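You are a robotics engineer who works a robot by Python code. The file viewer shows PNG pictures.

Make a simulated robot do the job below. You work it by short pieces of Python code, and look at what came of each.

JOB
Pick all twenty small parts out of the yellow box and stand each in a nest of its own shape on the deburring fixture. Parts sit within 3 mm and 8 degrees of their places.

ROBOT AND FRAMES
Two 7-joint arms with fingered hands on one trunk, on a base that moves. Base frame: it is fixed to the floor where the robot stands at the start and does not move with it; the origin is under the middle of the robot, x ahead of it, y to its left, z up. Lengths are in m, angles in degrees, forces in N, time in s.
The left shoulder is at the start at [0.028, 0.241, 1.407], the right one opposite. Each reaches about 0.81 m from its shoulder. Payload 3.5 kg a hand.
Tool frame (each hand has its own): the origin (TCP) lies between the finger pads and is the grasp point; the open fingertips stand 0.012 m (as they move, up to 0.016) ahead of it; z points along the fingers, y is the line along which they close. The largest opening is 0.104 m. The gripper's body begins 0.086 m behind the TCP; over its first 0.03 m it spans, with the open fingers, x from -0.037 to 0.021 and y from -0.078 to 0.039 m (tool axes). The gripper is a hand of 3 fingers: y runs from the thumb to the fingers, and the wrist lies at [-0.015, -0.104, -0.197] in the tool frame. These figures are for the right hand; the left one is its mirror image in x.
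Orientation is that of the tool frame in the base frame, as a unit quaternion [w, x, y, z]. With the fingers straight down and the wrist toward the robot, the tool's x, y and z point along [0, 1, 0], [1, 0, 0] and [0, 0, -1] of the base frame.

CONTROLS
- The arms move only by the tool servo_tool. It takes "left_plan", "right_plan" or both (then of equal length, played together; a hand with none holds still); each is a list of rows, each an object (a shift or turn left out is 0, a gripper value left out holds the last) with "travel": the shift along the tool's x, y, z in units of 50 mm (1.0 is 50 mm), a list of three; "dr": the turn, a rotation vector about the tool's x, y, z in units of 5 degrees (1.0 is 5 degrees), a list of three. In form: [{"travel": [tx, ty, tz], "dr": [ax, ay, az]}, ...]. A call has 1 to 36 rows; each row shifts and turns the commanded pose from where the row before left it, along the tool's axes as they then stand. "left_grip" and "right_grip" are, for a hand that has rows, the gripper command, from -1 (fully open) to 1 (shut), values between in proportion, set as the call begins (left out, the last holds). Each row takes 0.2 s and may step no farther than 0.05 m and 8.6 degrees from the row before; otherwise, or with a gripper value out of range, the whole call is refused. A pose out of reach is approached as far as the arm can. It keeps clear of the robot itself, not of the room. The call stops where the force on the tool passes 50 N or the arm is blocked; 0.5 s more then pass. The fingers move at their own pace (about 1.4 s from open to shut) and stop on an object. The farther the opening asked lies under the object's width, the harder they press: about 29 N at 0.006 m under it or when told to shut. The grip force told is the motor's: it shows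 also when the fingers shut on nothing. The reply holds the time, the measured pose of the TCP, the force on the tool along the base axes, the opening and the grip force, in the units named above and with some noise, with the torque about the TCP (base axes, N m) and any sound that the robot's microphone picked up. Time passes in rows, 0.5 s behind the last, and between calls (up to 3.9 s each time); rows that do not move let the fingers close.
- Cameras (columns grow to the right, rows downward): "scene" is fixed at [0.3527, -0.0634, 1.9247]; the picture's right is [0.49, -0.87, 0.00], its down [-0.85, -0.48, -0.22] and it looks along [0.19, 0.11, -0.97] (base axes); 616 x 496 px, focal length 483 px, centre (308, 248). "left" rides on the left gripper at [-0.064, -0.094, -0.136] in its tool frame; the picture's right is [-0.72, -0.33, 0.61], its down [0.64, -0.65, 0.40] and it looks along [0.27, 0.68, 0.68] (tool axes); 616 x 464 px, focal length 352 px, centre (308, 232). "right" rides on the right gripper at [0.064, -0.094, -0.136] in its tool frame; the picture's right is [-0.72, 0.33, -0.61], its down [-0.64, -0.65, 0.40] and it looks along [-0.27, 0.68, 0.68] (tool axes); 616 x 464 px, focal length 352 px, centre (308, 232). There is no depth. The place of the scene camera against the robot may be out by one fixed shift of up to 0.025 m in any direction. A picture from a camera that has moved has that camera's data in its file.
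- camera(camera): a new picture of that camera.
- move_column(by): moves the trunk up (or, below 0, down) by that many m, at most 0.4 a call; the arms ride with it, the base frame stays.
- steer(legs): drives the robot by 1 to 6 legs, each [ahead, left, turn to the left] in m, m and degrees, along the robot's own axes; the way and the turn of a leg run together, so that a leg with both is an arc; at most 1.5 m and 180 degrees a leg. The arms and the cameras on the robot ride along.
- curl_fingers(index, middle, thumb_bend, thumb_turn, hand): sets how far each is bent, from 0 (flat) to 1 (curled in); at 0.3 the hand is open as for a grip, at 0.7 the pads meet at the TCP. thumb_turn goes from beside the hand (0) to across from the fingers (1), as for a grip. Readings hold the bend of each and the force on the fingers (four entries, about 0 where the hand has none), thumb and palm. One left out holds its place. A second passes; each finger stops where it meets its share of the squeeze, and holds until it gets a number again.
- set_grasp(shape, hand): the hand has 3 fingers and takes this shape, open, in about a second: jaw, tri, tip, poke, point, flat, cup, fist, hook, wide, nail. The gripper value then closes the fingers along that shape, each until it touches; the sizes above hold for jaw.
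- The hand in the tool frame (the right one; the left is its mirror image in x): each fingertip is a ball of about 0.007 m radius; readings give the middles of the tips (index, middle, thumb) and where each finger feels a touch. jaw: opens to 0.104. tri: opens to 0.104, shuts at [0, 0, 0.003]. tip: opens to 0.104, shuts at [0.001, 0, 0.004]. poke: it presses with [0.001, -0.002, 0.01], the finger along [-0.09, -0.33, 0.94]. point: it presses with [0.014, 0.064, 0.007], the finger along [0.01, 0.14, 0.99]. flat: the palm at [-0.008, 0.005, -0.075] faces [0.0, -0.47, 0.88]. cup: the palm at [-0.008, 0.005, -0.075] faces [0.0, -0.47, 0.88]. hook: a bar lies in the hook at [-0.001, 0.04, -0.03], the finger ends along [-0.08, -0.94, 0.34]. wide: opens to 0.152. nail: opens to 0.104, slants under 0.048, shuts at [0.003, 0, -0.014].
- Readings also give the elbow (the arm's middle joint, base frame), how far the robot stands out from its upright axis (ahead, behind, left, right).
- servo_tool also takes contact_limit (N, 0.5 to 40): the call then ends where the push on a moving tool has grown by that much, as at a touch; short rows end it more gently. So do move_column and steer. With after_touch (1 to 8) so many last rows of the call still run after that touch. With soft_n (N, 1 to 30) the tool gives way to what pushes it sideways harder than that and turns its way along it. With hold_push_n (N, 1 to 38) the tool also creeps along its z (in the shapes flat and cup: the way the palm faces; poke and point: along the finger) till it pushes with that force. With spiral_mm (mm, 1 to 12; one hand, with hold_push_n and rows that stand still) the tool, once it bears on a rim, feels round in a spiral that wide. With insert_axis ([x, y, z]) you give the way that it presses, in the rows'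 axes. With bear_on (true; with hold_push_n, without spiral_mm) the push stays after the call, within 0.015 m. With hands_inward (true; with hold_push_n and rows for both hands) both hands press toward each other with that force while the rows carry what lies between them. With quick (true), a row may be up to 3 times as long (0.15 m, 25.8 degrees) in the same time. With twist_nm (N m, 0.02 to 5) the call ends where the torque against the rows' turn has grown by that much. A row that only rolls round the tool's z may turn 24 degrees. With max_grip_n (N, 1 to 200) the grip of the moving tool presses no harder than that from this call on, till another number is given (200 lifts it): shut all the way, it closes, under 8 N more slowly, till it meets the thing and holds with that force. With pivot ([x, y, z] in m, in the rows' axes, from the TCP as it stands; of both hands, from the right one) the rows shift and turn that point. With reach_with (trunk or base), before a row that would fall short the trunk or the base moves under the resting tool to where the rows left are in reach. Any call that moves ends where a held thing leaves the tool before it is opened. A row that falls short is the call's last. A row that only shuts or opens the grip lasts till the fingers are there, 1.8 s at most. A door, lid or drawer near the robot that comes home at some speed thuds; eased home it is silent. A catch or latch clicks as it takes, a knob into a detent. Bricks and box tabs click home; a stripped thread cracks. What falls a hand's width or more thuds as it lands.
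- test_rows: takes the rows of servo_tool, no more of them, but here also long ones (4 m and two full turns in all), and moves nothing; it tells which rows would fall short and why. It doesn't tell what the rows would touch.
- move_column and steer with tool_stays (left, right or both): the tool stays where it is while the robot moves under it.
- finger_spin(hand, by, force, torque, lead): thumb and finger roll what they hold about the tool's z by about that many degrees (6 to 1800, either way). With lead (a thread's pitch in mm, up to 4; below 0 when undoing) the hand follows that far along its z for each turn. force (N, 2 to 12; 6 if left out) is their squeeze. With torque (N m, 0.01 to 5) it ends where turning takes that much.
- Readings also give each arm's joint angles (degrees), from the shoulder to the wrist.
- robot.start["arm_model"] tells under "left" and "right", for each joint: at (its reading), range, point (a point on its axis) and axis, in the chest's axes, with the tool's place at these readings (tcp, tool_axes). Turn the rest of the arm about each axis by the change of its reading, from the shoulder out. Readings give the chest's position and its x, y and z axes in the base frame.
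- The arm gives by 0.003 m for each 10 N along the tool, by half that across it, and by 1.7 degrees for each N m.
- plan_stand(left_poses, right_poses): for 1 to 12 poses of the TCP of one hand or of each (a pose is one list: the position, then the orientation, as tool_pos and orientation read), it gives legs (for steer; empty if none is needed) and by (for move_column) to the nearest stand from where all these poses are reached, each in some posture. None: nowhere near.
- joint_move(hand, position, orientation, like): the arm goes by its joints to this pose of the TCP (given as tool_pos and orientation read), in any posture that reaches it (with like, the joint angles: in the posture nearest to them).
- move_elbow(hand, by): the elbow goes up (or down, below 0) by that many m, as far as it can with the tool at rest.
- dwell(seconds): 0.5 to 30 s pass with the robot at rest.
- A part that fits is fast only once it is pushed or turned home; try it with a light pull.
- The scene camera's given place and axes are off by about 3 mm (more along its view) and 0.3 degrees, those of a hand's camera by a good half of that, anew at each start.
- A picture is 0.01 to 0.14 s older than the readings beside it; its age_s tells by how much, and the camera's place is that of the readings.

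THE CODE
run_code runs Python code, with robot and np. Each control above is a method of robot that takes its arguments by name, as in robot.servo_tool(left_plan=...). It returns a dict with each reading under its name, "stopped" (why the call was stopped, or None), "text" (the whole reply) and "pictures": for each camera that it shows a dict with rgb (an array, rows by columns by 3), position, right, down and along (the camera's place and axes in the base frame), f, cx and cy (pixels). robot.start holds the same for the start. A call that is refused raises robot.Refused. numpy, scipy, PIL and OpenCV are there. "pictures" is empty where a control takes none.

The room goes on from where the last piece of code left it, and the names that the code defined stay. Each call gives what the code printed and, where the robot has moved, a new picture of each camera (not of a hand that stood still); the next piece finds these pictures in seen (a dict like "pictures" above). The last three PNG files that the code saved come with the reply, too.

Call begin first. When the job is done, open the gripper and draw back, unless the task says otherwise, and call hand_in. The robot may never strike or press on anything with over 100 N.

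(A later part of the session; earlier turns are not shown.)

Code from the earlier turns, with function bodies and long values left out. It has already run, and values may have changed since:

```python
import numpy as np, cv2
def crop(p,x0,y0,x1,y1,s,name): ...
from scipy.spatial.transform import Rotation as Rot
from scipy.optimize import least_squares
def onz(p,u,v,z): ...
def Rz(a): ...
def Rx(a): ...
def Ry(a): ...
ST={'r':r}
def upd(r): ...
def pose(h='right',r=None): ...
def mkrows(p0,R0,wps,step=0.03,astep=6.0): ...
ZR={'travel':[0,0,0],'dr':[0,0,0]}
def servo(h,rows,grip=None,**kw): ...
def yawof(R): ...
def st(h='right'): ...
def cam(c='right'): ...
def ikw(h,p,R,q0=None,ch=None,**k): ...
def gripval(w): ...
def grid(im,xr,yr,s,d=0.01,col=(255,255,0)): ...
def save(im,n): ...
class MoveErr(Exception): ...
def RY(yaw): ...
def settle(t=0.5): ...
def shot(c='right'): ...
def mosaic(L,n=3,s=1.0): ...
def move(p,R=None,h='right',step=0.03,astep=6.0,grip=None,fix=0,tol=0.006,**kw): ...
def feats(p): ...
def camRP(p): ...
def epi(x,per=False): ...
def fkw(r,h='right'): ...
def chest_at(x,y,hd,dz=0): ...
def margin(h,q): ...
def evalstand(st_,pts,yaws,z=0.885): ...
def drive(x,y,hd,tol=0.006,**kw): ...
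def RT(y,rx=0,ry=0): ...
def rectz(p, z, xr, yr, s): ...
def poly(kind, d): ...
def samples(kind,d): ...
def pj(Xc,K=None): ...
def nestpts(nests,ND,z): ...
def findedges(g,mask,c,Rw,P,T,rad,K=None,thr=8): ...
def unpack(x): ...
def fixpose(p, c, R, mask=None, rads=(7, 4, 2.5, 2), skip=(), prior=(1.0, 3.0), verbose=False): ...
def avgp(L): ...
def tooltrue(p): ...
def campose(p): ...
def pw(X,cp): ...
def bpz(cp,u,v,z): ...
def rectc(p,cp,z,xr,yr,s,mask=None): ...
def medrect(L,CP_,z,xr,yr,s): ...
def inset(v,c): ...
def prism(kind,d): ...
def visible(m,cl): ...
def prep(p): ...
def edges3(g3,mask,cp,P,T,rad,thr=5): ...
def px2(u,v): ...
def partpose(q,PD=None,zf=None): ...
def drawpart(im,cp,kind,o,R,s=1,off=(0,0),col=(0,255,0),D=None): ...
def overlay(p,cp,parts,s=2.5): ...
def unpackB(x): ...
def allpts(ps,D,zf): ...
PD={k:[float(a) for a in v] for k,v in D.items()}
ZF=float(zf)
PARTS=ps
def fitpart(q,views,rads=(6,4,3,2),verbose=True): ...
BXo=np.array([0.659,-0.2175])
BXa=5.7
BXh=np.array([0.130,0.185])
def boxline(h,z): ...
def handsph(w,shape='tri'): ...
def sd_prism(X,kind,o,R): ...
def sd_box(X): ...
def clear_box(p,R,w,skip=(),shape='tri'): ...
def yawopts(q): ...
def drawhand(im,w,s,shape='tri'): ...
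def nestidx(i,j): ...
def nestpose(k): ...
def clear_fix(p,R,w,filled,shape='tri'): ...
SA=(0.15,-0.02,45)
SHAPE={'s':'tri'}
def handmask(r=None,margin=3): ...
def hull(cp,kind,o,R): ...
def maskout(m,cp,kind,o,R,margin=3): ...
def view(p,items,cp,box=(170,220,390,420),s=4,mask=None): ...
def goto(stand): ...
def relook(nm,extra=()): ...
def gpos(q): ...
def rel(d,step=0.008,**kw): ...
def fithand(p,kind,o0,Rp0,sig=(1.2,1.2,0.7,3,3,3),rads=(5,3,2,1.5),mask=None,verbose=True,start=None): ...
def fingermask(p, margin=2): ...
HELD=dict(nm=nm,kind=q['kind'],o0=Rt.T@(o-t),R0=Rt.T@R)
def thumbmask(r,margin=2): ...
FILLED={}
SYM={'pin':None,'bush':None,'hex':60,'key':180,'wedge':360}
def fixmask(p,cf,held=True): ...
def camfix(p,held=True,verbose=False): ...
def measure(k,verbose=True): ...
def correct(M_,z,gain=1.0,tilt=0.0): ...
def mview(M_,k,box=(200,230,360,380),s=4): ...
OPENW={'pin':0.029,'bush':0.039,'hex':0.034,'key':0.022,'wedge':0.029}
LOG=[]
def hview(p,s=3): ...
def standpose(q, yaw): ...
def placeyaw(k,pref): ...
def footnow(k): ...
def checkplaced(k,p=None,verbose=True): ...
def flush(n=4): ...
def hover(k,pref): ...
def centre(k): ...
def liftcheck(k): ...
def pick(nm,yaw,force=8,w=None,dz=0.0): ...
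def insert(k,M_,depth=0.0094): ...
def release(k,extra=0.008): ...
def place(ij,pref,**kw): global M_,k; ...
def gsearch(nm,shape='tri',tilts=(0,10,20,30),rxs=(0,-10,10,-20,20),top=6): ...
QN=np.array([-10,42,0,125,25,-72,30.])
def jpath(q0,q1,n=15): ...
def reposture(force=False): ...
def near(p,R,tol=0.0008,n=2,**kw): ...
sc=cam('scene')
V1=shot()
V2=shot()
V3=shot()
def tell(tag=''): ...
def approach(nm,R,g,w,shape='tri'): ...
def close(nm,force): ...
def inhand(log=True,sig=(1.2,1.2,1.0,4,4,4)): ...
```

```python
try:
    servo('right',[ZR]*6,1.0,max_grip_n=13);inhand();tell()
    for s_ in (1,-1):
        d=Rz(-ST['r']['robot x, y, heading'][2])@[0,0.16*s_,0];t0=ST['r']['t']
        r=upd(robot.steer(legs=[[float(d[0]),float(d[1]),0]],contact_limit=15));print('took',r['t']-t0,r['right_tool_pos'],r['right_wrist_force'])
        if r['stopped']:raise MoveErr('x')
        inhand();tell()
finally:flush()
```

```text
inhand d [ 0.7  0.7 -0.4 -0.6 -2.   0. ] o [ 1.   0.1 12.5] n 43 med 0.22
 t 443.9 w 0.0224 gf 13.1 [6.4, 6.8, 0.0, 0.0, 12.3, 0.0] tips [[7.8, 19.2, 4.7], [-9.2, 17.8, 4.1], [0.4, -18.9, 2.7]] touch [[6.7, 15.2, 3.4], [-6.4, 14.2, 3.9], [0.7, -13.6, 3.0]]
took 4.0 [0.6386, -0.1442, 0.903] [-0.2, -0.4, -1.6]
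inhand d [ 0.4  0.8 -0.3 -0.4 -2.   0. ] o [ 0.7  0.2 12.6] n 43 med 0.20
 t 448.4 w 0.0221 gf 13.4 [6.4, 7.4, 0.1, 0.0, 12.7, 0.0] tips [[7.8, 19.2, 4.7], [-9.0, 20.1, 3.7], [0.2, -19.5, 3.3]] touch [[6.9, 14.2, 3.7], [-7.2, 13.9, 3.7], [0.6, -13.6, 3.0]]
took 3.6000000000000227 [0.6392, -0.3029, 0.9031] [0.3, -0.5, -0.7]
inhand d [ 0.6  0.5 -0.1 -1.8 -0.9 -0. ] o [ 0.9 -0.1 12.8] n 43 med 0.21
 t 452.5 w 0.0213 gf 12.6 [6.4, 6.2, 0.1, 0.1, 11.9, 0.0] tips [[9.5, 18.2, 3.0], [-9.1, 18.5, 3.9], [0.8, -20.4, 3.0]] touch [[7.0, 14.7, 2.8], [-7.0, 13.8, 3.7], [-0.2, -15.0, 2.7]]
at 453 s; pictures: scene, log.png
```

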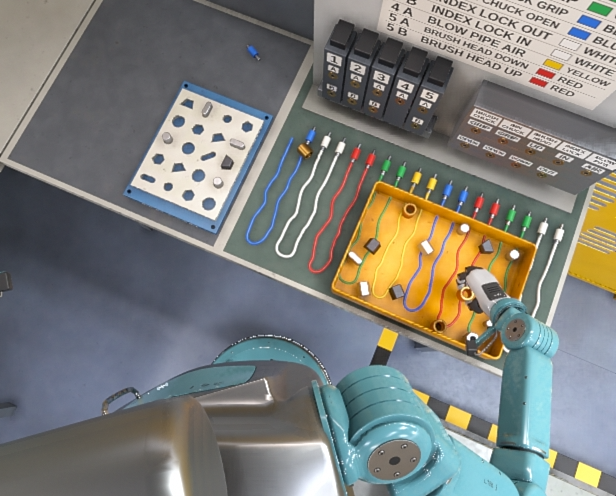

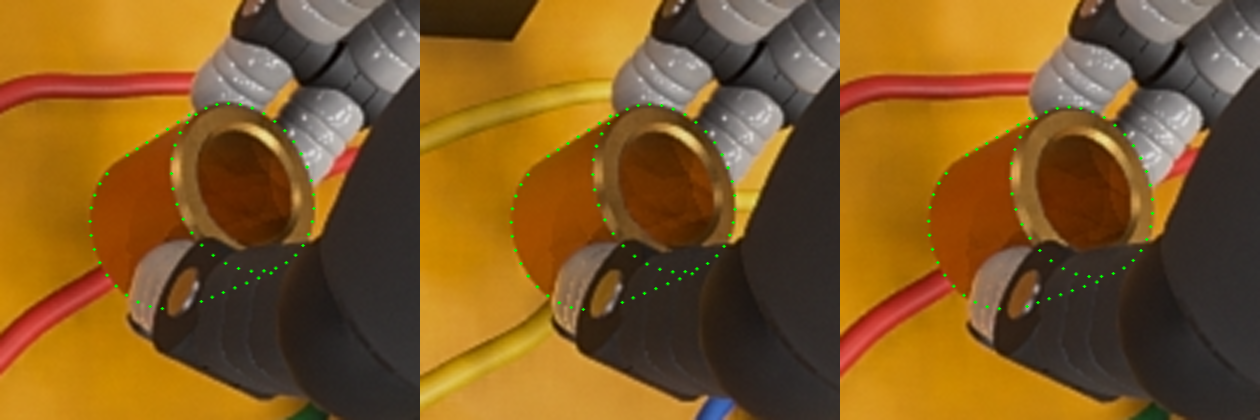

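```python
def goto(stand):
    b=ST['r']['robot x, y, heading']
    if np.hypot(b[0]-stand[0],b[1]-stand[1])<0.012 and abs(b[2]-stand[2])<1.5:return
    p,R=pose()
    if p[2]<0.95:move([p[0],p[1],0.958],R)
    cp=np.array([b[0],b[1],0])+Rz(b[2]-45)@[0.5,-0.11,0.958]
    Rc_=Rz(((b[2]-5)-yawof(R)+180)%360-180)@R if HELD else RY(b[2]-5)
    move(cp,Rc_,step=0.02 if HELD else 0.03,astep=5)
    drive(*stand,tol=0.012,**({'contact_limit':15} if HELD else {}))
def lift():
    r=rel([0,0,0.03],contact_limit=5)
    if r['stopped']:st();tell();raise MoveErr('touch on the way up')
    rel([0,0,0.958-pose()[0][2]],step=0.015);inhand();HELD['q']=PARTS.pop(HELD['nm'])
def pick(nm,yaw,force=12,w=None,dz=0.0,ry=0,rx=0):
    goto(SA);q=PARTS[nm];kind=q['kind'];R=RY(yaw)@Ry(ry)@Rx(rx)
    c=gpos(q)+[0,0,dz-0.0038-0.5*0.009*abs(np.sin(np.radians(ry)))];g=c-R@[0,0,0.0038]
    approach(nm,R,g,w or OPENW[kind]);close(nm,force);lift()
try:
    HELD['q']=PARTS.pop('B2')
    k=nestidx(4,3);M_=hover(k,51);tell();insert(k,M_);release(k)
finally:flush()
```

```text
place (4, 3) yaw 51.0 clear 9.6 (3, 3)
foot mm [ 0.01  0.6  51.74] yaw 0.0 tilt [-1.  0.] | cam corr [ 0.1 -0.3  0.2] o [ 1.1  0.2 12.8] F [-0.  -0.5 -0.4]
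foot mm [-0.54  0.48 27.68] yaw 0.0 tilt [-0.7 -0.1] | cam corr [-0.2 -0.3  0.4] o [ 1.2  0.2 12.8] F [ 0.2 -0.2 -1. ]
centred after 1 [0.24 0.25 3.8 ] yaw 0.0 tilt [-0.5  0.2] o [ 1.3  0.  12.7]
 t 472.2 w 0.0225 gf 13.3 [6.4, 7.1, 0.0, 0.0, 12.4, 0.0] tips [[9.2, 18.3, 3.9], [-8.1, 18.0, 4.1], [0.5, -19.2, 2.7]] touch [[6.2, 14.0, 3.0], [-7.4, 14.2, 4.8], [1.5, -13.7, 3.2]]
  foot [-0.6 -0.3 -2.7] F [-0.5 -0.2 -0.8] [5.8, 6.7, 0.0, 0.0, 12.2, 0.1]
  foot [-0.5 -0.2 -8.9] F [-0.3  0.  -0.2] [5.8, 6.6, 0.0, 0.0, 12.0, 0.0]
  open 0.0337 [0.0, 0.0, 0.0, 0.0, 0.1, 0.0] None
placed (4, 3) bush offset mm,deg [-3.2 -1.2  3.6  0. ] n 38 med 0.24
at 480 s; pictures: scene, right, left, log.png
```

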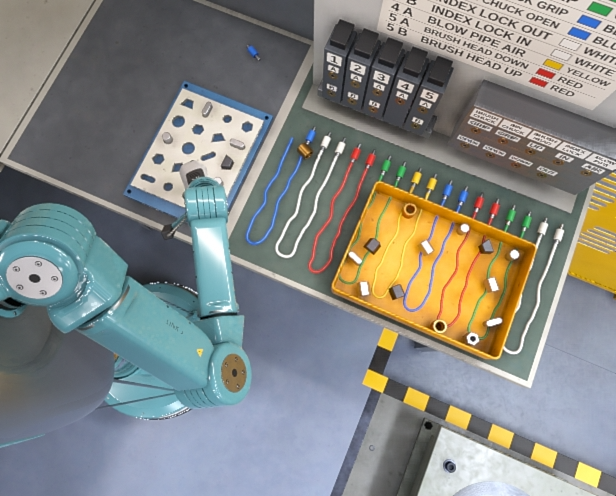

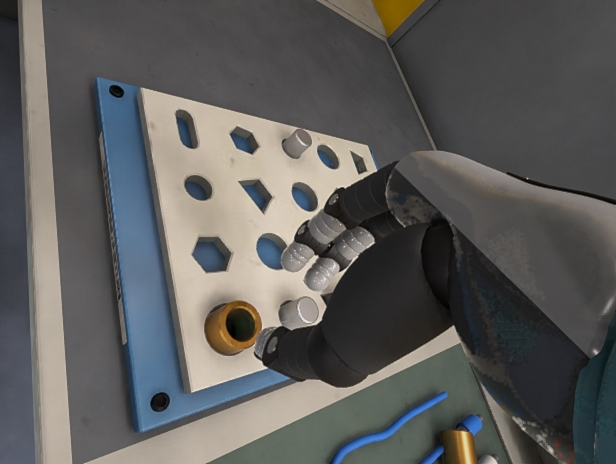

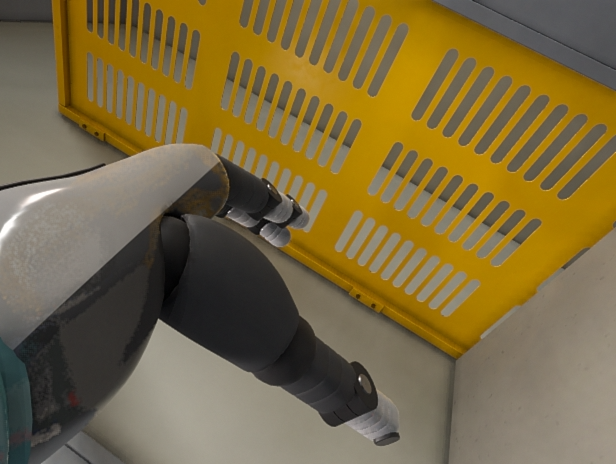

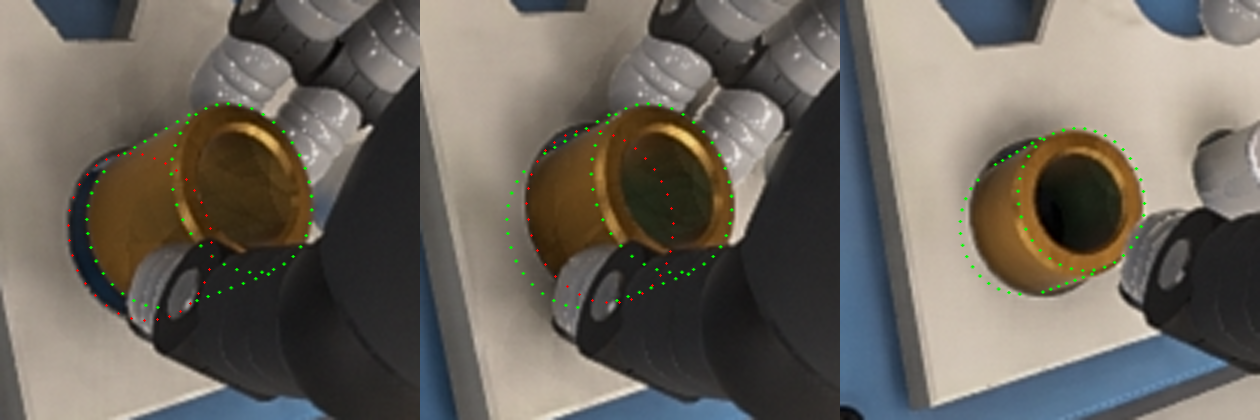

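```python
def partpose(q,PD=None,zf=None):
    PD=PD or globals()['PD'];zf=q.get('zf',ZF) if zf is None else zf;d=PD[q['kind']]
    if not q['lying']:return np.r_[q['xy'],zf+d[-1]/2000],Rz(q['ang'])
    if q['kind']=='hex':return np.r_[q['xy'],zf+d[0]/2000],Rz(q['ang'])@np.array([[0,1,0],[0,0,1],[1,0,0.]]).T
    return np.r_[q['xy'],zf+d[0]/2000],Rz(q['ang'])@np.array([[0,0,1],[0,-1,0],[1,0,0.]]).T
def tric(obs):
    A=np.zeros((3,3));b=np.zeros(3)
    for cp,u,v in obs:
        d=cp[1]@np.array([(u-307.5)/351.8,(v-231.5)/351.8,1]);d/=np.linalg.norm(d);M=np.eye(3)-np.outer(d,d);A+=M;b+=M@cp[0]
    return np.linalg.solve(A,b)
def fit6(kind,o0,Rp0,views,rads=(8,5,3,2),sig=(10,10,10,20,20,20)):
    m=prism(kind,PD[kind]);x=np.zeros(6);sig=np.array(sig,float)
    up=lambda x:(o0+x[:3]*1e-3,Rot.from_rotvec(np.radians(x[3:])).as_matrix()@Rp0)
    for rad in rads:
        o,R=up(x);E=[]
        for g,mask,cp in views:
            vi=np.where(visible(m,R.T@(cp[0]-o))[0])[0];ii,qq,nr=edges3(g,mask,cp,m[0][vi]@R.T+o,m[1][vi]@R.T,rad);E.append((vi[ii],qq,nr))
        def f(x):
            o,R=up(x);return np.concatenate([((pw(m[0][ii]@R.T+o,v[2])-qq)*nr).sum(1) for (ii,qq,nr),v in zip(E,views)]+[x/sig])
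        x=least_squares(f,x,loss='cauchy',f_scale=0.7).x
    e=f(x)[:-6];print('fit6',np.round(x,1),len(e),'med %.2f'%np.median(np.abs(e)));return up(x)
def vw(p):return (prep(p),handmask(p['r']),campose(p))
def cview(p,cp,items,half=45,s=4):
    u=pw(items[0][1],cp);x0=int(np.clip(u[0]-half,0,616-2*half));y0=int(np.clip(u[1]-half,0,464-2*half))
    return view(p,items,cp,box=(x0,y0,x0+2*half,y0+2*half),s=s)
move([0.66,0.26,0.96],RY(20));move([0.76,0.19,0.95],RY(-10));V4=shot()
move([0.77,0.12,0.94],RY(40));V5=shot()
Vs=[V1,V2,V4,V5];c1,c2=campose(V1),campose(V2)
X=tric([(c1,261,199),(c2,212,229)]);print(X,'plug',tric([(c1,290,193),(c2,226,195)]))
o,R=fit6('bush',*partpose(dict(kind='bush',xy=X[:2],ang=78.,lying=True,zf=0.850)),[vw(p) for p in Vs]);print(o,R[:,2])
save(mosaic([cview(p,campose(p),[('bush',o,R)],55) for p in Vs],4),'a.png')
```

```text
[0.7702 0.1654 0.8638] plug [0.8119 0.1734 0.859 ]
fit6 [-0.2 -0.4 -1.2  2.2  1.8 -7.3] 216 med 0.32
[0.77   0.165  0.8635] [0.3306 0.9434 0.0279]
at 488 s; pictures: scene, right, a.png
```

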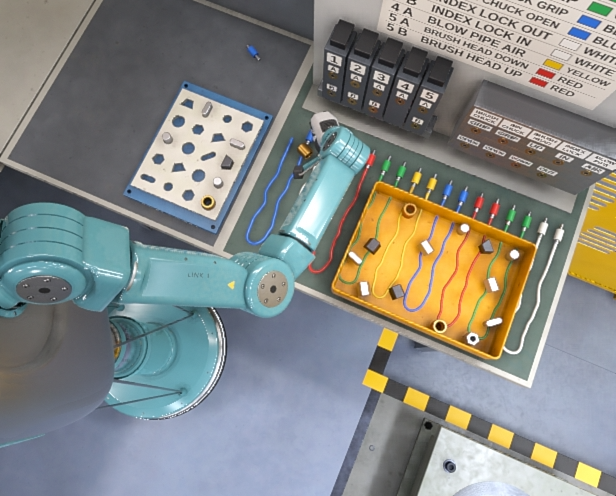

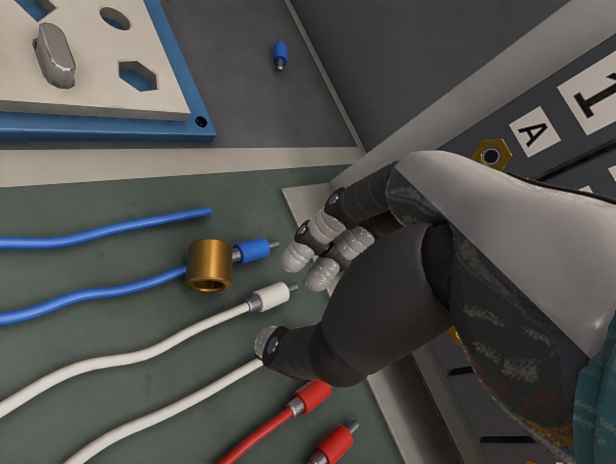

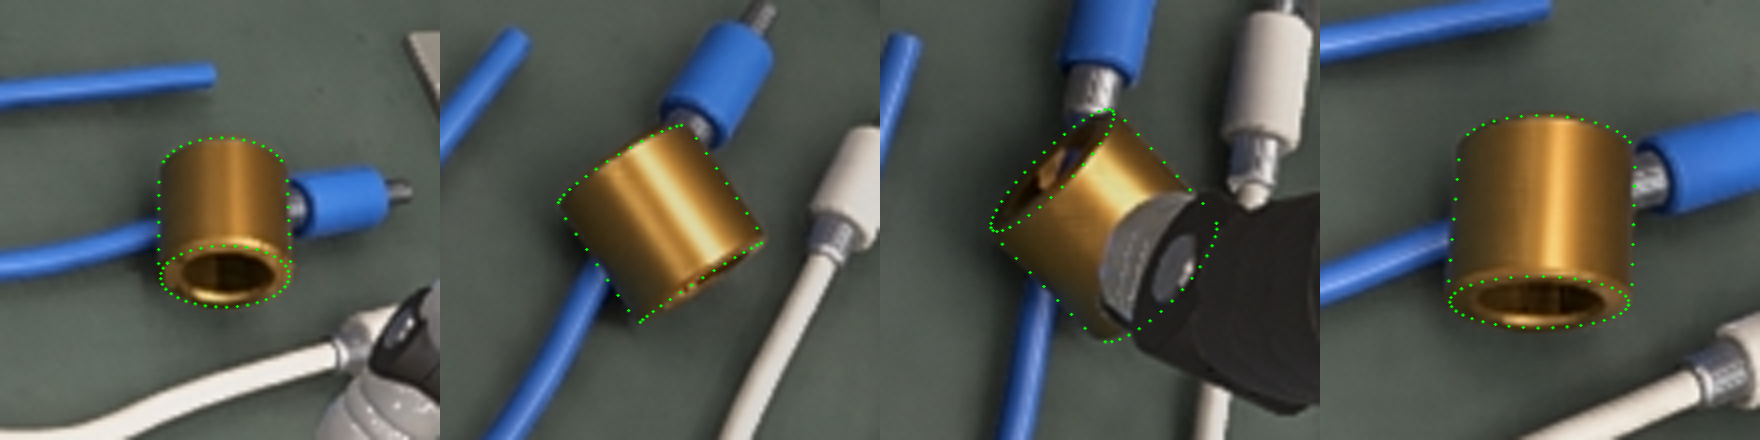

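```python
PARTS['B3']=dict(kind='bush',xy=o[:2].copy(),ang=70.7,lying=True,zf=0.8495)
print('valve port',tric([(c2,328,102),(campose(V5),490,157)]),tric([(c2,392,39),(c1,469,113)]), 'panel foot',bpz(c2,209,118,0.85),bpz(campose(V5),282,190,0.85))
def flipposes(q,sa,sy,th,off=0.002,dz=0.0):
    a=Rz(q['ang'])@[sa,0,0];up=np.array([0,0,1.]);t=np.radians(th)
    z=-(np.cos(t)*up+np.sin(t)*a);y=sy*np.cross(up,a);R=np.array([np.cross(y,z),y,z]).T
    c=partpose(q)[0]+off*a+[0,0,dz];Q=Rot.from_rotvec(np.cross(a,up)*np.pi/2).as_matrix()
    return c-R@[0,0,0.0038],R,Q@R,c
def ikbest(p,R,ch=None,q0=None):
    best=None
    for s in ([q0] if q0 is not None else [])+[QN,[20,70,-40,110,40,-50,40],[10,20,-20,100,0,-80,60]]:
        q,e=ikw('right',p,R,s,ch,it=40)
        sc=(-1e3*e if e>1e-3 else min(margin('right',q),25))
        if best is None or sc>best[0]+3:best=(sc,q)
    return best
q=PARTS['B3']
for sa in(1,-1):
  for sy in(1,-1):
    g,R,R2,c=flipposes(q,sa,sy,45)
    if abs(yawof(R))>100:continue
    print(sa,sy,'yaw %.0f'%yawof(R),'cam side' if R[2,0]<0 else 'away',clear_box(g,R,0.04,('B3',),'tip'),ikbest(g,R))
    for dl in(0,30,60,90):
        R3=Rz(dl)@R2;g2=np.array([0.68,0.14,0.866])-R3@[0,0,0.0038];print('    set',dl,clear_box(g2,R3,0.04,('B3',),'tip'),clear_fix(g2,R3,0.04,FILLED,'tip'),ikbest(g2,R3))
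```

```text
valve port [0.7838 0.1559 1.024 ] [0.8851 0.1618 1.0192] panel foot [0.8793 0.2322 0.85  ] [0.8724 0.23   0.85  ]
1 -1 yaw -19 cam side (np.float64(-0.01541157281587922), 'box') (25, array([ 17.2938,  32.9175, -12.0753,  53.6426, -18.4788, -82.6392,  51.3966]))
    set 0 (np.float64(0.006425648635582909), 'box') (np.float64(0.13697633378196694), '(2, 3)') (np.float64(17.2842843900321), array([-48.7157,  51.0334,   1.277 ,  77.3009,  68.5751,  21.693 ,  57.5219]))
    set 30 (np.float64(0.006425648635582909), 'box') (np.float64(0.13871665718952267), '(1, 3)') (25, array([-23.0229,  35.6633,  37.0848,  47.5936, 117.505 , -58.7628, -48.8272]))
    set 60 (np.float64(0.006425648635582909), 'box') (np.float64(0.1261235557774577), '(1, 3)') (np.float64(-38.36694145208782), array([ -6.7754,  52.2686,   9.5807,  24.0535, 127.582 , -82.0151, -68.2074]))
    set 90 (np.float64(0.0012525144708568775), 'box') (np.float64(0.11251848079636473), '(1, 3)') (np.float64(-92.81348835096037), array([  28.0673,   56.4678,  -32.8684,    7.816 ,  123.228 , -100.7053,  -85.585 ]))
-1 1 yaw -19 away (np.float64(0.004650390370721885), 'box') (25, array([-25.3445,  60.235 , -19.4601,  62.1321,  68.2633,  20.586 ,  69.3718]))
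    set 0 (np.float64(0.006425648635582909), 'box') (np.float64(0.005741682817134872), '(2, 3)') (25, array([ -5.1784,  22.4318,   8.2835,  81.8689, -31.6727, -88.3422,  43.4832]))
    set 30 (np.float64(0.006425648635582909), 'box') (np.float64(0.024717675493478274), '(3, 3)') (25, array([-23.877 ,  34.8347,  -1.191 ,  96.3143, -26.5513, -71.5549,  44.3967]))
    set 60 (np.float64(0.006425648635582909), 'box') (np.float64(0.07648314487409552), '(2, 3)') (25, array([-38.1145,  26.288 ,  14.7928,  99.8249, -31.0071, -33.8175,  23.4086]))
    set 90 (np.float64(0.006425648635582909), 'box') (np.float64(0.09290013150543755), '(3, 3)') (25, array([-18.6306,  78.4619, -59.658 ,  91.7718, -66.8952, -50.3222, 102.397 ]))
at 488 s; pictures: none, as the robot has not moved
```

```python
def sd_box(X):
    L=(X[:,:2]-BXo)@Rz(BXa)[:2,:2];q=np.abs(L)-(BXh+0.002)
    s=np.where((q>0).all(1),np.linalg.norm(q,axis=1),q.max(1));a=np.abs(s)-0.002;b=X[:,2]-0.907
    wall=np.where((a>0)&(b>0),np.hypot(a,b),np.maximum(a,b))
    panel=0.222-L[:,0]
    return np.minimum(np.minimum(wall,X[:,2]-np.where(s<0,ZF,0.85)),np.where(X[:,2]<1.1,panel,panel+0.05))
def shape(s):
    if ST['r']['right_shape']!=s:
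        p,R=pose();assert p[2]>0.94
        upd(robot.set_grasp(shape=s,hand='right'));SHAPE['s']=s
move([0.70,0.16,0.97],RY(10));shape('tip')
g,R,R2,c=flipposes(q,-1,1,45)
print(robot.test_rows(right_plan=mkrows(*pose(),[(g+[0,0,0.08],R),(g,R)]))['text'])
move(g+[0,0,0.08],R,grip=gripval(0.043));st()
move(g+[0,0,0.035],R);st();tell()
p,cp,m,q2,v=relook('B3');save(view(p,[('bush',*partpose(q))],cp,box=(170,180,400,400),mask=m),'a.png')
```

```text
every row is in reach
right fingertips at the last pose, as now bent (base frame): [[0.822, 0.145, 0.865], [0.753, 0.126, 0.892], [0.713, 0.182, 0.866]]
right t 492.6 p [0.7681 0.16   0.9455] yaw -19.0 z [ 0.2272  0.6718 -0.705 ] F [-0.3, 0.2, -0.4] w 0.0437 gf 0.0 q [-12.1, 17.0, 59.7, 82.6, 62.9, -50.4, 4.5] base [0.1265, 0.3988, 44.3]
right t 493.5 p [0.7679 0.1611 0.9032] yaw -19.6 z [ 0.2392  0.6643 -0.7082] F [-0.1, -0.1, -1.2] w 0.0437 gf 0.1 q [-9.5, 16.6, 58.7, 73.2, 67.0, -45.5, -5.3] base [0.1265, 0.3988, 44.3]
 t 493.5 w 0.0437 gf 0.1 [0.0, 0.0, 0.0, 0.0, 0.0, 0.0] tips [[0.4, 29.2, 4.5], [-9.2, -3.6, -46.4], [-0.4, -30.3, 2.5]] touch []
fitpart d [-0.56  1.3  -0.  ] n 19 med 0.19
at 494 s; pictures: scene, right, a.png
```

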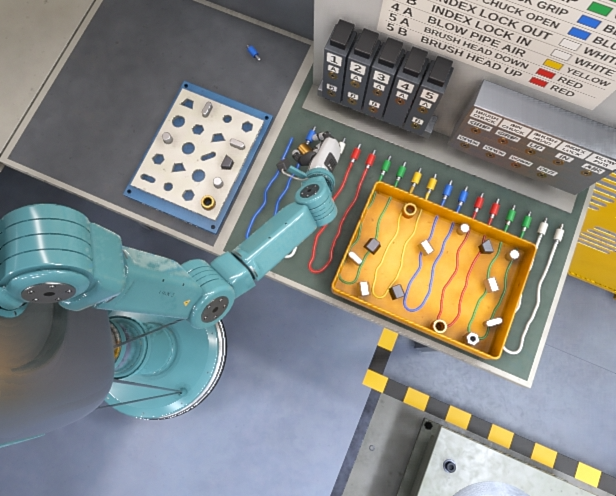

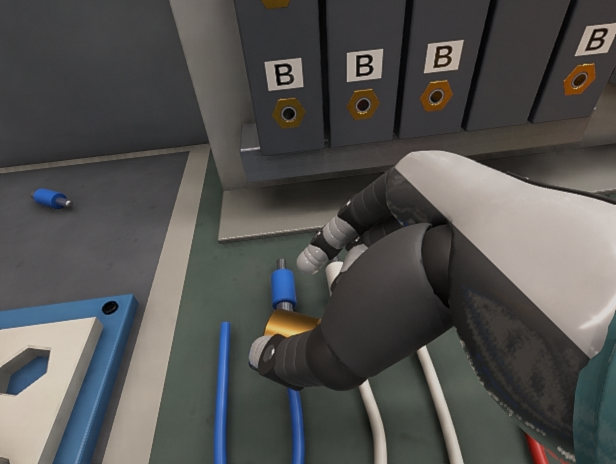

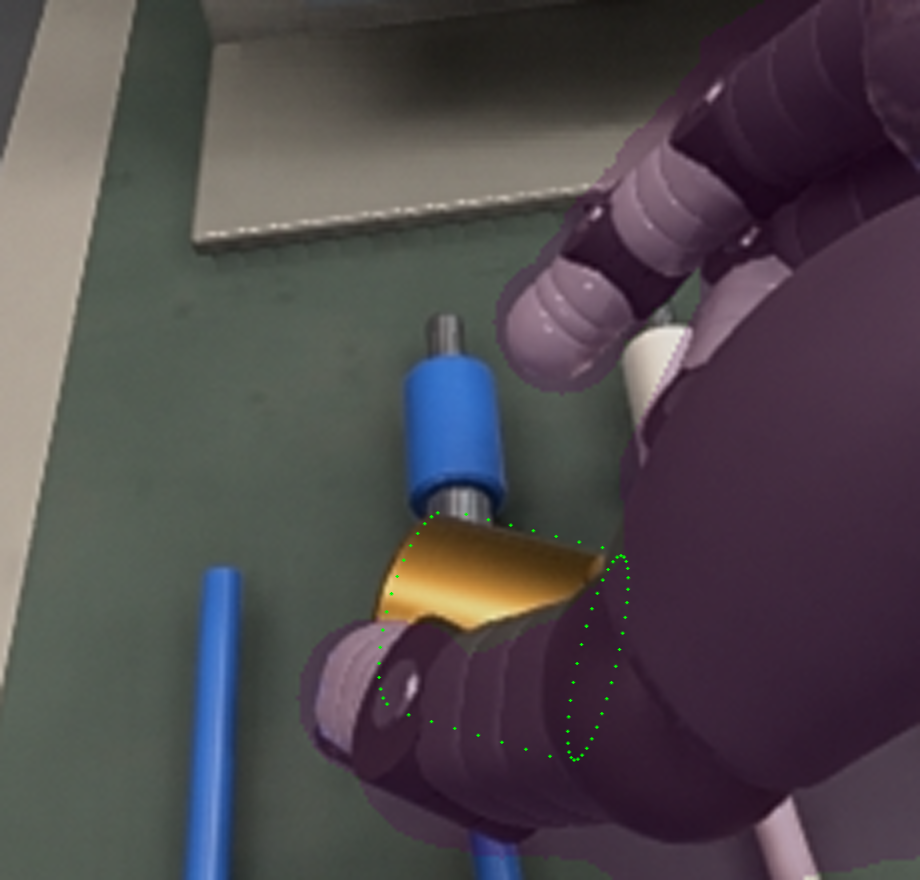

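```python
try:
    g=g+[-0.0003,0.0006,0.0003]
    move(g+[0,0,0.022],R);near(g+[0,0,0.022],R)
    r=rel([0,0,g[2]-pose()[0][2]],contact_limit=3)
    if r['stopped']:st();tell();raise MoveErr('touch')
    near(g,R,tol=0.0007,n=3,contact_limit=3);print((pose()[0]-g)*1e3)
    p=shot();LOG.append(view(p,[('bush',*partpose(q))],campose(p),box=(215,235,355,375),s=3))
    close('B3',10);inhand()
    rel([0,0,0.015],contact_limit=5);inhand(sig=(1.5,1.5,1.5,5,15,5));tell()
finally:flush()
```

```text
[-1.1166  0.5989 -0.5117]
grip t 504.5 w 0.0268 gf 9.6 [8.8, 0.0, 0.0, 0.0, 8.8, 0.0] tips [[-0.2, 21.2, 4.1], [-9.3, -1.8, -57.9], [-0.8, -18.4, 3.5]] touch [[0.6, 16.6, 4.8], None, [-0.1, -14.5, 4.1]]
inhand d [ 0.9 -0.6  0.5  1.9  2.2 -0. ] o [1.7 0.4 5.6] n 43 med 0.17
inhand d [ 0.8 -0.6  0.5  2.5  1.3 -0. ] o [1.5 0.4 5.7] n 43 med 0.21
 t 506.5 w 0.0268 gf 10.3 [8.7, 0.1, 0.0, 0.0, 8.8, 0.1] tips [[-0.2, 21.2, 4.1], [-9.3, -1.8, -57.9], [-0.8, -18.4, 3.5]] touch [[0.4, 16.1, 4.3], None, [-0.4, -14.7, 2.6]]
at 507 s; pictures: scene, right, log.png
```

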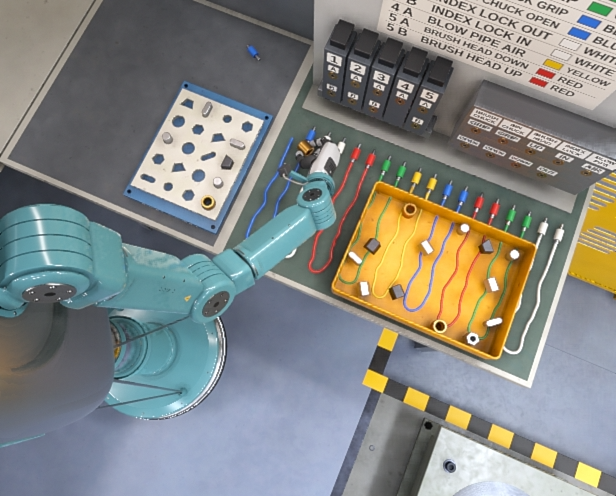

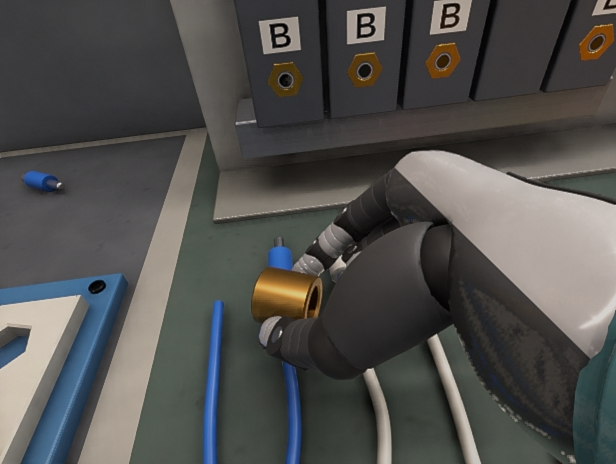

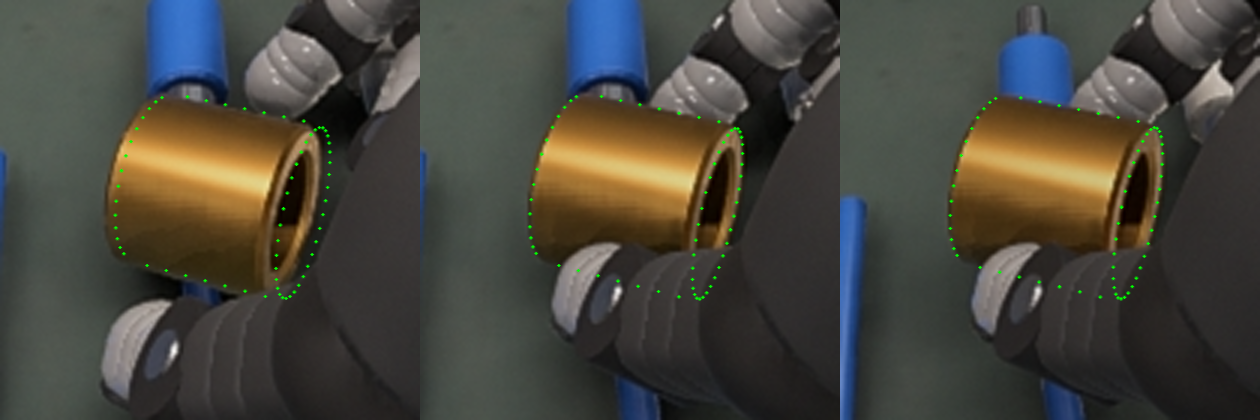

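```python
def pathclear(p0,R0_,p1,R1,w,skip=(),n=12):
    rv=Rot.from_matrix(R0_.T@R1).as_rotvec();best=(1,'')
    for t in np.linspace(0,1,n):
        p=p0+(p1-p0)*t;R=R0_@Rot.from_rotvec(rv*t).as_matrix()
        best=min(best,clear_box(p,R,w,skip,SHAPE['s']),clear_fix(p,R,w,FILLED,SHAPE['s']))
    return best
def smove(p,R,w=0.035,skip=(),minc=0.004,**kw):
    c=pathclear(*pose(),np.array(p,float),R,w,skip)
    if c[0]<minc:raise MoveErr('path: %.1f %s'%(c[0]*1e3,c[1]))
    return move(p,R,**kw)
def upright(R):
    """nearest tool orientation that has the held part's axis vertical"""
    ax=R@HELD['R'][:,2];ax=ax*np.sign(ax[2]);v=np.cross(ax,[0,0,1]);s=np.linalg.norm(v)
    return Rot.from_rotvec(v/max(s,1e-9)*np.arcsin(s)).as_matrix()@R,np.degrees(np.arcsin(s))
def setdown(xy,R,zf,zs=0.93,extra=0.012,minc=0.002,upw=0.06):
    kind=HELD['kind'];nm=HELD['nm'];h=PD[kind][-1]/1000;w=ST['r']['right_width']+0.003
    smove(np.r_[xy,zs]-R@HELD['o'],R,w,step=0.02,astep=5);inhand(sig=(1.5,1.5,1.5,5,15,5))
    R,a=upright(pose()[1]);print('lean to take out %.1f'%a)
    if a>30:raise MoveErr('part swung')
    g=np.r_[xy,zf+h/2]-R@HELD['o']
    c=clear_box(g,R,w+extra,(),SHAPE['s']);print('set clear %.1f'%(c[0]*1e3),c[1])
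    if c[0]<minc:raise MoveErr('no room')
    smove(g+[0,0,0.012],R,w,minc=minc,step=0.012);settle()
    r=rel([0,0,g[2]-pose()[0][2]-0.002],step=0.002,contact_limit=2.5);p=shot();print('down to %.1f'%((pose()[0][2]-g[2])*1e3),'F',ST['r']['right_wrist_force'])
    if pose()[0][2]-g[2]>0.004:tell();raise MoveErr('touched early')
    t,Rt=tooltrue(p);o=t+Rt@HELD['o'];Rp=Rt@HELD['R']
    r=servo('right',[ZR]*5,gripval(ST['r']['right_width']+extra+0.002));tell('open')
    if max(r['right_finger forces'])>0.8:raise MoveErr('fingers still touch')
    PARTS[nm]=dict(kind=kind,xy=o[:2].copy(),ang=float(np.degrees(np.arctan2(Rp[1,0],Rp[0,0]))),lying=False,zf=zf);HELD.clear()
    r=rel([0,0,0.03],contact_limit=3)
    if r['stopped']:raise MoveErr('touch on the way up')
    rel([0,0,upw],step=0.02)
def resurvey(nm,yaws=(20,75)):
    q=PARTS[nm];vs=[];ps=[]
    for y in yaws:
        smove(np.r_[q['xy'],0.945]+RY(y)@[-0.03,0.0,0],RY(y),skip=());p=shot();ps.append(p);v=vw(p)
        for k_,o in PARTS.items():
            if k_!=nm and np.linalg.norm(np.r_[o['xy'],0.87]-v[2][0])<np.linalg.norm(np.r_[q['xy'],0.87]-v[2][0]):maskout(v[1],v[2],o['kind'],*partpose(o),margin=2)
        vs.append(v)
    PARTS[nm]=q=fitpart(q,vs,rads=(9,6,4,3,2));print(nm,q)
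    for p,v in zip(ps,vs):LOG.append(cview(p,v[2],[(q['kind'],*partpose(q))],70,3))
try:
    HELD['q']=PARTS.pop('B3')
    smove(pose()[0]+[-0.05,-0.02,0.025],R)
    setdown(np.array([0.68,0.11]),Rz(35)@R2,0.8495,zs=0.905)
    resurvey('B3',(15,60))
finally:flush()
```

```text
inhand d [ 1.3 -1.   1.6  1.6  3.2 -0. ] o [ 2.1 -0.   6.7] n 43 med 0.36
lean to take out 2.9
set clear 9.6 box
down to -1.2 F [0.5, 0.0, 0.3]
open t 518.3 w 0.0396 gf 0.1 [0.0, 0.0, 0.1, 0.0, 0.0, 0.0] tips [[0.1, 26.4, 4.3], [-8.7, -4.5, -47.0], [0.8, -27.4, 2.9]] touch []
fitpart d [-0.51 -0.75 -0.  ] n 120 med 0.65
B3 {'kind': 'bush', 'xy': array([0.6793, 0.1084]), 'ang': np.float64(104.5330242329774), 'lying': False, 'zf': 0.8495}
at 526 s; pictures: scene, right, log.png
```

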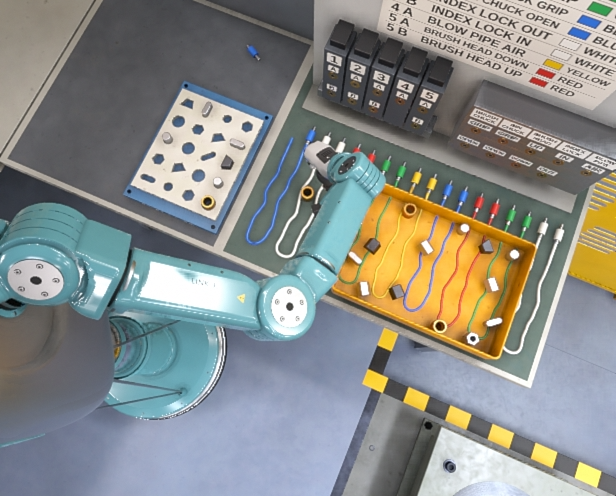

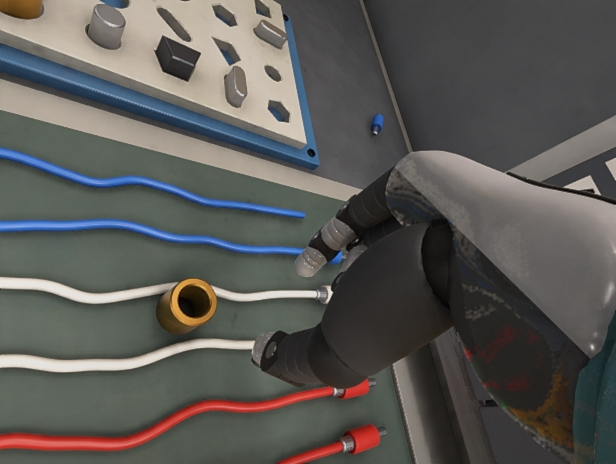

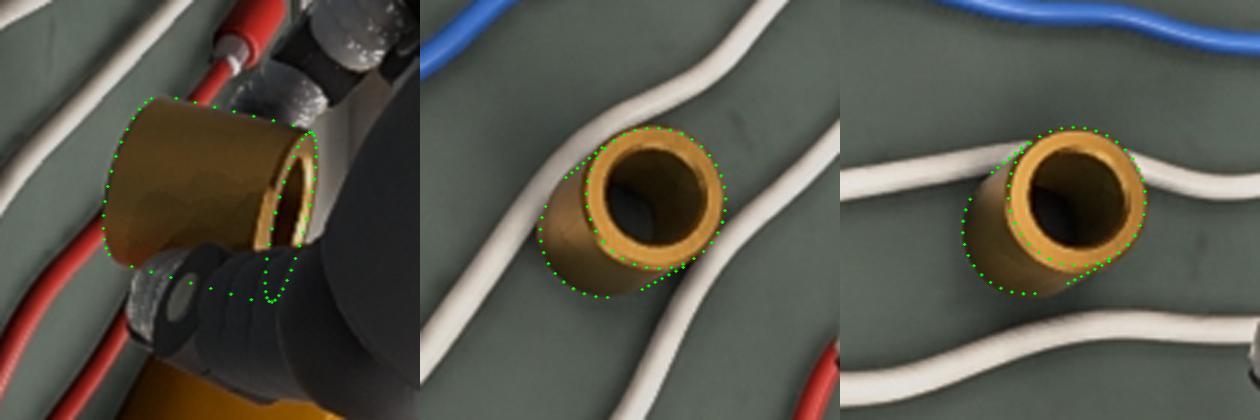

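```python
reposture();goto(SA);st()
FDZ={'wedge':0.0025,'hex':0.0005,'bush':0.}
FW={'wedge':0.034,'hex':0.038}
def planflip(nm,dests,ths=(40,45,50,55),top=4):
    q=PARTS[nm];out=[];w=FW[q['kind']]
    for sa in(1,-1):
      for sy in(1,-1):
        for th in ths:
            g,R,R2,c=flipposes(q,sa,sy,th,dz=FDZ[q['kind']])
            if not -75<yawof(R)<140:continue
            c1=clear_box(g,R,w,(nm,),'tip')
            if c1[0]<0.002:continue
            i1=ikbest(g,R)
            if i1[0]<3:continue
            for xy in dests:
              for dl in(-60,-30,0,30,60):
                R3=Rz(dl)@R2;g2=np.r_[xy,ZF+0.016]-R3@[0,0,0.0038]
                if not -40<yawof(R3)<100:continue
                c2=clear_box(g2,R3,w+0.004,(nm,),'tip')
                if c2[0]<0.006:continue
                q2,e=ikw('right',g2,R3,i1[1],it=40)
                if e>1e-3:continue
                m2=min(margin('right',q2),25);sing=min(abs(i1[1][5]),abs(q2[5]),30)*(i1[1][5]*q2[5]>0)
                out.append((min(c1[0],0.005)*3e3+i1[0]+m2+0.5*sing-abs(dl)*0.08-abs(th-45)*0.2,(sa,sy,th,tuple(xy),dl),'yaw %.0f->%.0f'%(yawof(R),yawof(R3)),'c %.1f %.1f'%(c1[0]*1e3,c2[0]*1e3),np.round(i1[1]),np.round(q2)))
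    out.sort(key=lambda x:-x[0])
    for o in out[:top]:print(nm,round(o[0]),*o[1:])
    return out
for nm in('W4','W3','H2','H3','H4'):planflip(nm,[(0.64,-0.25),(0.66,-0.14)],top=3)
```

```text
right t 531.9 p [ 0.6463 -0.1364  0.9608] yaw 39.3 z [-0.001   0.0027 -1.    ] F [0.4, -0.8, -0.5] w 0.0399 gf 0.1 q [-38.1, 32.5, 26.8, 122.6, 38.9, -54.4, 3.7] base [0.1474, -0.0202, 44.1]
W4 61 (1, -1, 55, (0.66, -0.14), 30) yaw -42->-12 c 4.8 8.5 [  56.   38. -116.   71.   72. -100.  115.] [-41.  45.  -1. 102. -29. -24. 135.]
W4 59 (1, -1, 50, (0.66, -0.14), 30) yaw -42->-12 c 4.7 8.5 [  56.   42. -114.   78.   69.  -99.  120.] [-41.  38.   4.  98. -33. -14. 134.]
W4 56 (1, -1, 45, (0.66, -0.14), 30) yaw -42->-12 c 4.7 7.2 [  55.   46. -111.   84.   64.  -98.  125.] [-40.  33.   9.  95. -42.  -6. 141.]
W3 66 (1, 1, 40, (0.64, -0.25), -30) yaw 79->49 c 4.7 8.5 [ 18.  42. -15.  37. 104. -82. -68.] [-38.  -1.  27. 106. -26. -16. -14.]
W3 50 (1, 1, 40, (0.64, -0.25), 0) yaw 79->79 c 4.7 8.5 [ 18.  42. -15.  37. 104. -82. -68.] [-54.  33.  11.  98.  54.  12. -76.]
H2 72 (-1, 1, 40, (0.66, -0.14), 30) yaw -30->-0 c 5.3 8.5 [-29.   7.  32.  97.  19. -22.  59.] [ -2.   1.   4.  86. -58. -83.  32.]
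H2 71 (-1, 1, 45, (0.64, -0.25), 0) yaw -30->-30 c 5.3 8.5 [-30.   9.  31.  94.  27. -15.  55.] [ -0.   0.  26.  86. -55. -88.  36.]
H2 70 (-1, 1, 40, (0.64, -0.25), 60) yaw -30->30 c 5.3 8.5 [-29.   7.  32.  97.  19. -22.  59.] [-34.   7.  14. 106. -49. -45.  21.]
H3 78 (1, -1, 45, (0.64, -0.25), 30) yaw -46->-16 c 5.3 8.5 [  8.  18.  32.  63. -43. -89.  44.] [-35.   6.  47.  88.  93. -33. -19.]
H3 77 (1, -1, 50, (0.64, -0.25), 30) yaw -46->-16 c 5.3 8.5 [ 11.  19.  30.  56. -46. -89.  44.] [-36.   6.  46.  92.  80. -31.  -9.]
H3 75 (1, -1, 45, (0.64, -0.25), 60) yaw -46->14 c 5.3 8.5 [  8.  18.  32.  63. -43. -89.  44.] [-23.  18.  55.  67.  92. -68. -41.]
H4 63 (1, 1, 40, (0.64, -0.25), -30) yaw 126->96 c 3.4 8.5 [ 22.  46. -45.  56. 102. -91. -81.] [ -30.    3.   54.   89.   92.  -59. -155.]
H4 54 (1, 1, 40, (0.64, -0.25), -60) yaw 126->66 c 3.4 8.5 [ 22.  46. -45.  56. 102. -91. -81.] [-30.  70. -48. 103. 120.  62. -98.]
at 532 s; pictures: scene, right, left
```

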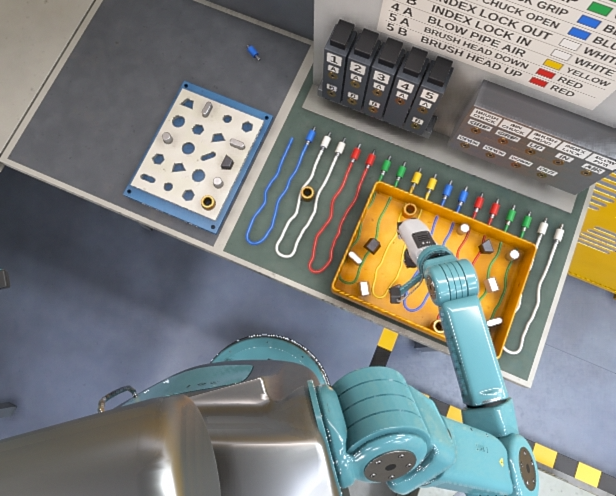

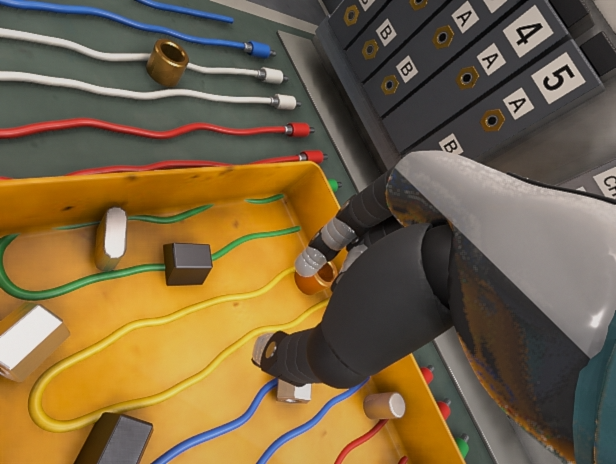

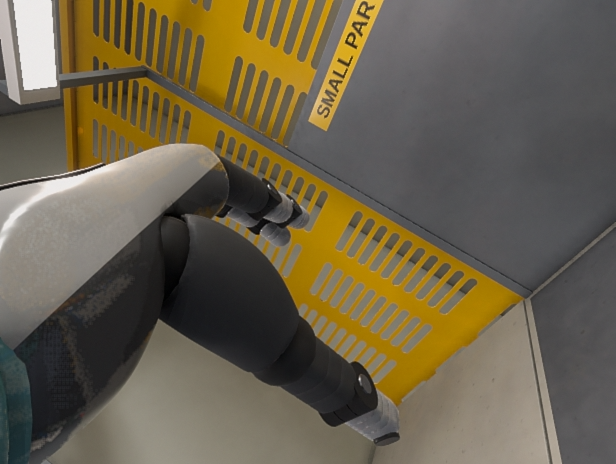

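```python
def reach(p,R):
    t=robot.test_rows(right_plan=mkrows(*pose(),[(np.array(p,float),R)],0.05,8)[:36])['text']
    if not t.startswith('every row'):raise MoveErr(t)
def flip1(nm,sa,sy,th,force=10,off=0.002):
    global FL
    q=PARTS[nm];kind=q['kind'];w=FW[kind];g,R,R2,c=flipposes(q,sa,sy,th,off=off,dz=FDZ[kind])
    p0,R0_=pose()
    if p0[2]<0.95:move([p0[0],p0[1],0.96])
    shape('tip');c1=clear_box(g,R,w,(nm,),'tip');print('flip',nm,'clear %.1f'%(c1[0]*1e3),c1[1])
    reach(g+[0,0,0.09],R);smove(g+[0,0,0.09],R,grip=gripval(w+0.0015));reach(g,R)
    smove(g+[0,0,0.03],R,w,skip=(nm,));near(g+[0,0,0.03],R)
    r=rel([0,0,g[2]-pose()[0][2]+0.005],contact_limit=3)
    if r['stopped']:st();tell();raise MoveErr('touch on the way down')
    p,cp,m,q2,v=relook(nm);d=np.r_[(q2['xy']-q['xy'])*0.6,0]
    if np.linalg.norm(d)>0.002:raise MoveErr('not where mapped')
    PARTS[nm]=q=dict(q,xy=q['xy']+d[:2]);g=g+d;LOG.append(view(p,[(kind,*partpose(q))],cp,box=(215,235,355,375),s=3))
    near(g,R,tol=0.0007,n=4,contact_limit=3);print('err',np.round((pose()[0]-g)*1e3,1));st()
    close(nm,force);inhand(False,sig=(1.5,1.5,1.5,5,15,5))
    rel([0,0,0.008],contact_limit=5);inhand(sig=(1.5,1.5,1.5,5,15,5));tell();FL=(R,R2)
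def flip2(xy,dl,zs=0.915):
    R,R2=FL;HELD['q']=PARTS.pop(HELD['nm']);nm=HELD['nm']
    rel([0,0,zs-pose()[0][2]],step=0.012)
    setdown(np.array(xy),Rz(dl)@R2,ZF,zs=zs)
    resurvey(nm,(15,65))
try:
    flip1('H2',-1,1,45)
finally:flush()
```

```text
flip H2 clear 5.3 box
fitpart d [0.82 0.86 0.51] n 53 med 0.34
err [-0.1  0.4  0. ]
right t 545.3 p [ 0.696  -0.1897  0.8676] yaw -30.2 z [ 0.3513  0.6163 -0.7048] F [-0.4, 0.0, 0.1] w 0.0399 gf 0.0 q [-29.6, 7.9, 32.8, 93.5, 33.3, -16.0, 48.4] base [0.1474, -0.0205, 44.1]
grip t 548.2 w 0.0235 gf 10.0 [8.1, 0.0, 0.0, 0.0, 8.3, 0.1] tips [[0.2, 19.2, 3.8], [-8.8, -2.0, -59.2], [-0.2, -19.2, 2.9]] touch [[1.6, 15.2, 2.8], None, [0.6, -13.9, 2.9]]
inhand d [ 0.8  0.2 -0.6 -1.8 -1.4 -2.6] o [1.6 0.2 5.7] n 44 med 0.18
inhand d [ 0.9  0.3 -0.7 -2.3 -1.7 -3.7] o [1.7 0.3 5.6] n 45 med 0.12
 t 550.1 w 0.0235 gf 9.5 [8.1, 0.0, 0.0, 0.0, 8.4, 0.1] tips [[0.2, 19.2, 3.8], [-8.8, -2.0, -59.2], [-0.2, -19.2, 2.9]] touch [[0.3, 14.5, 3.1], None, [0.1, -12.5, 3.3]]
at 550 s; pictures: scene, right, log.png
```

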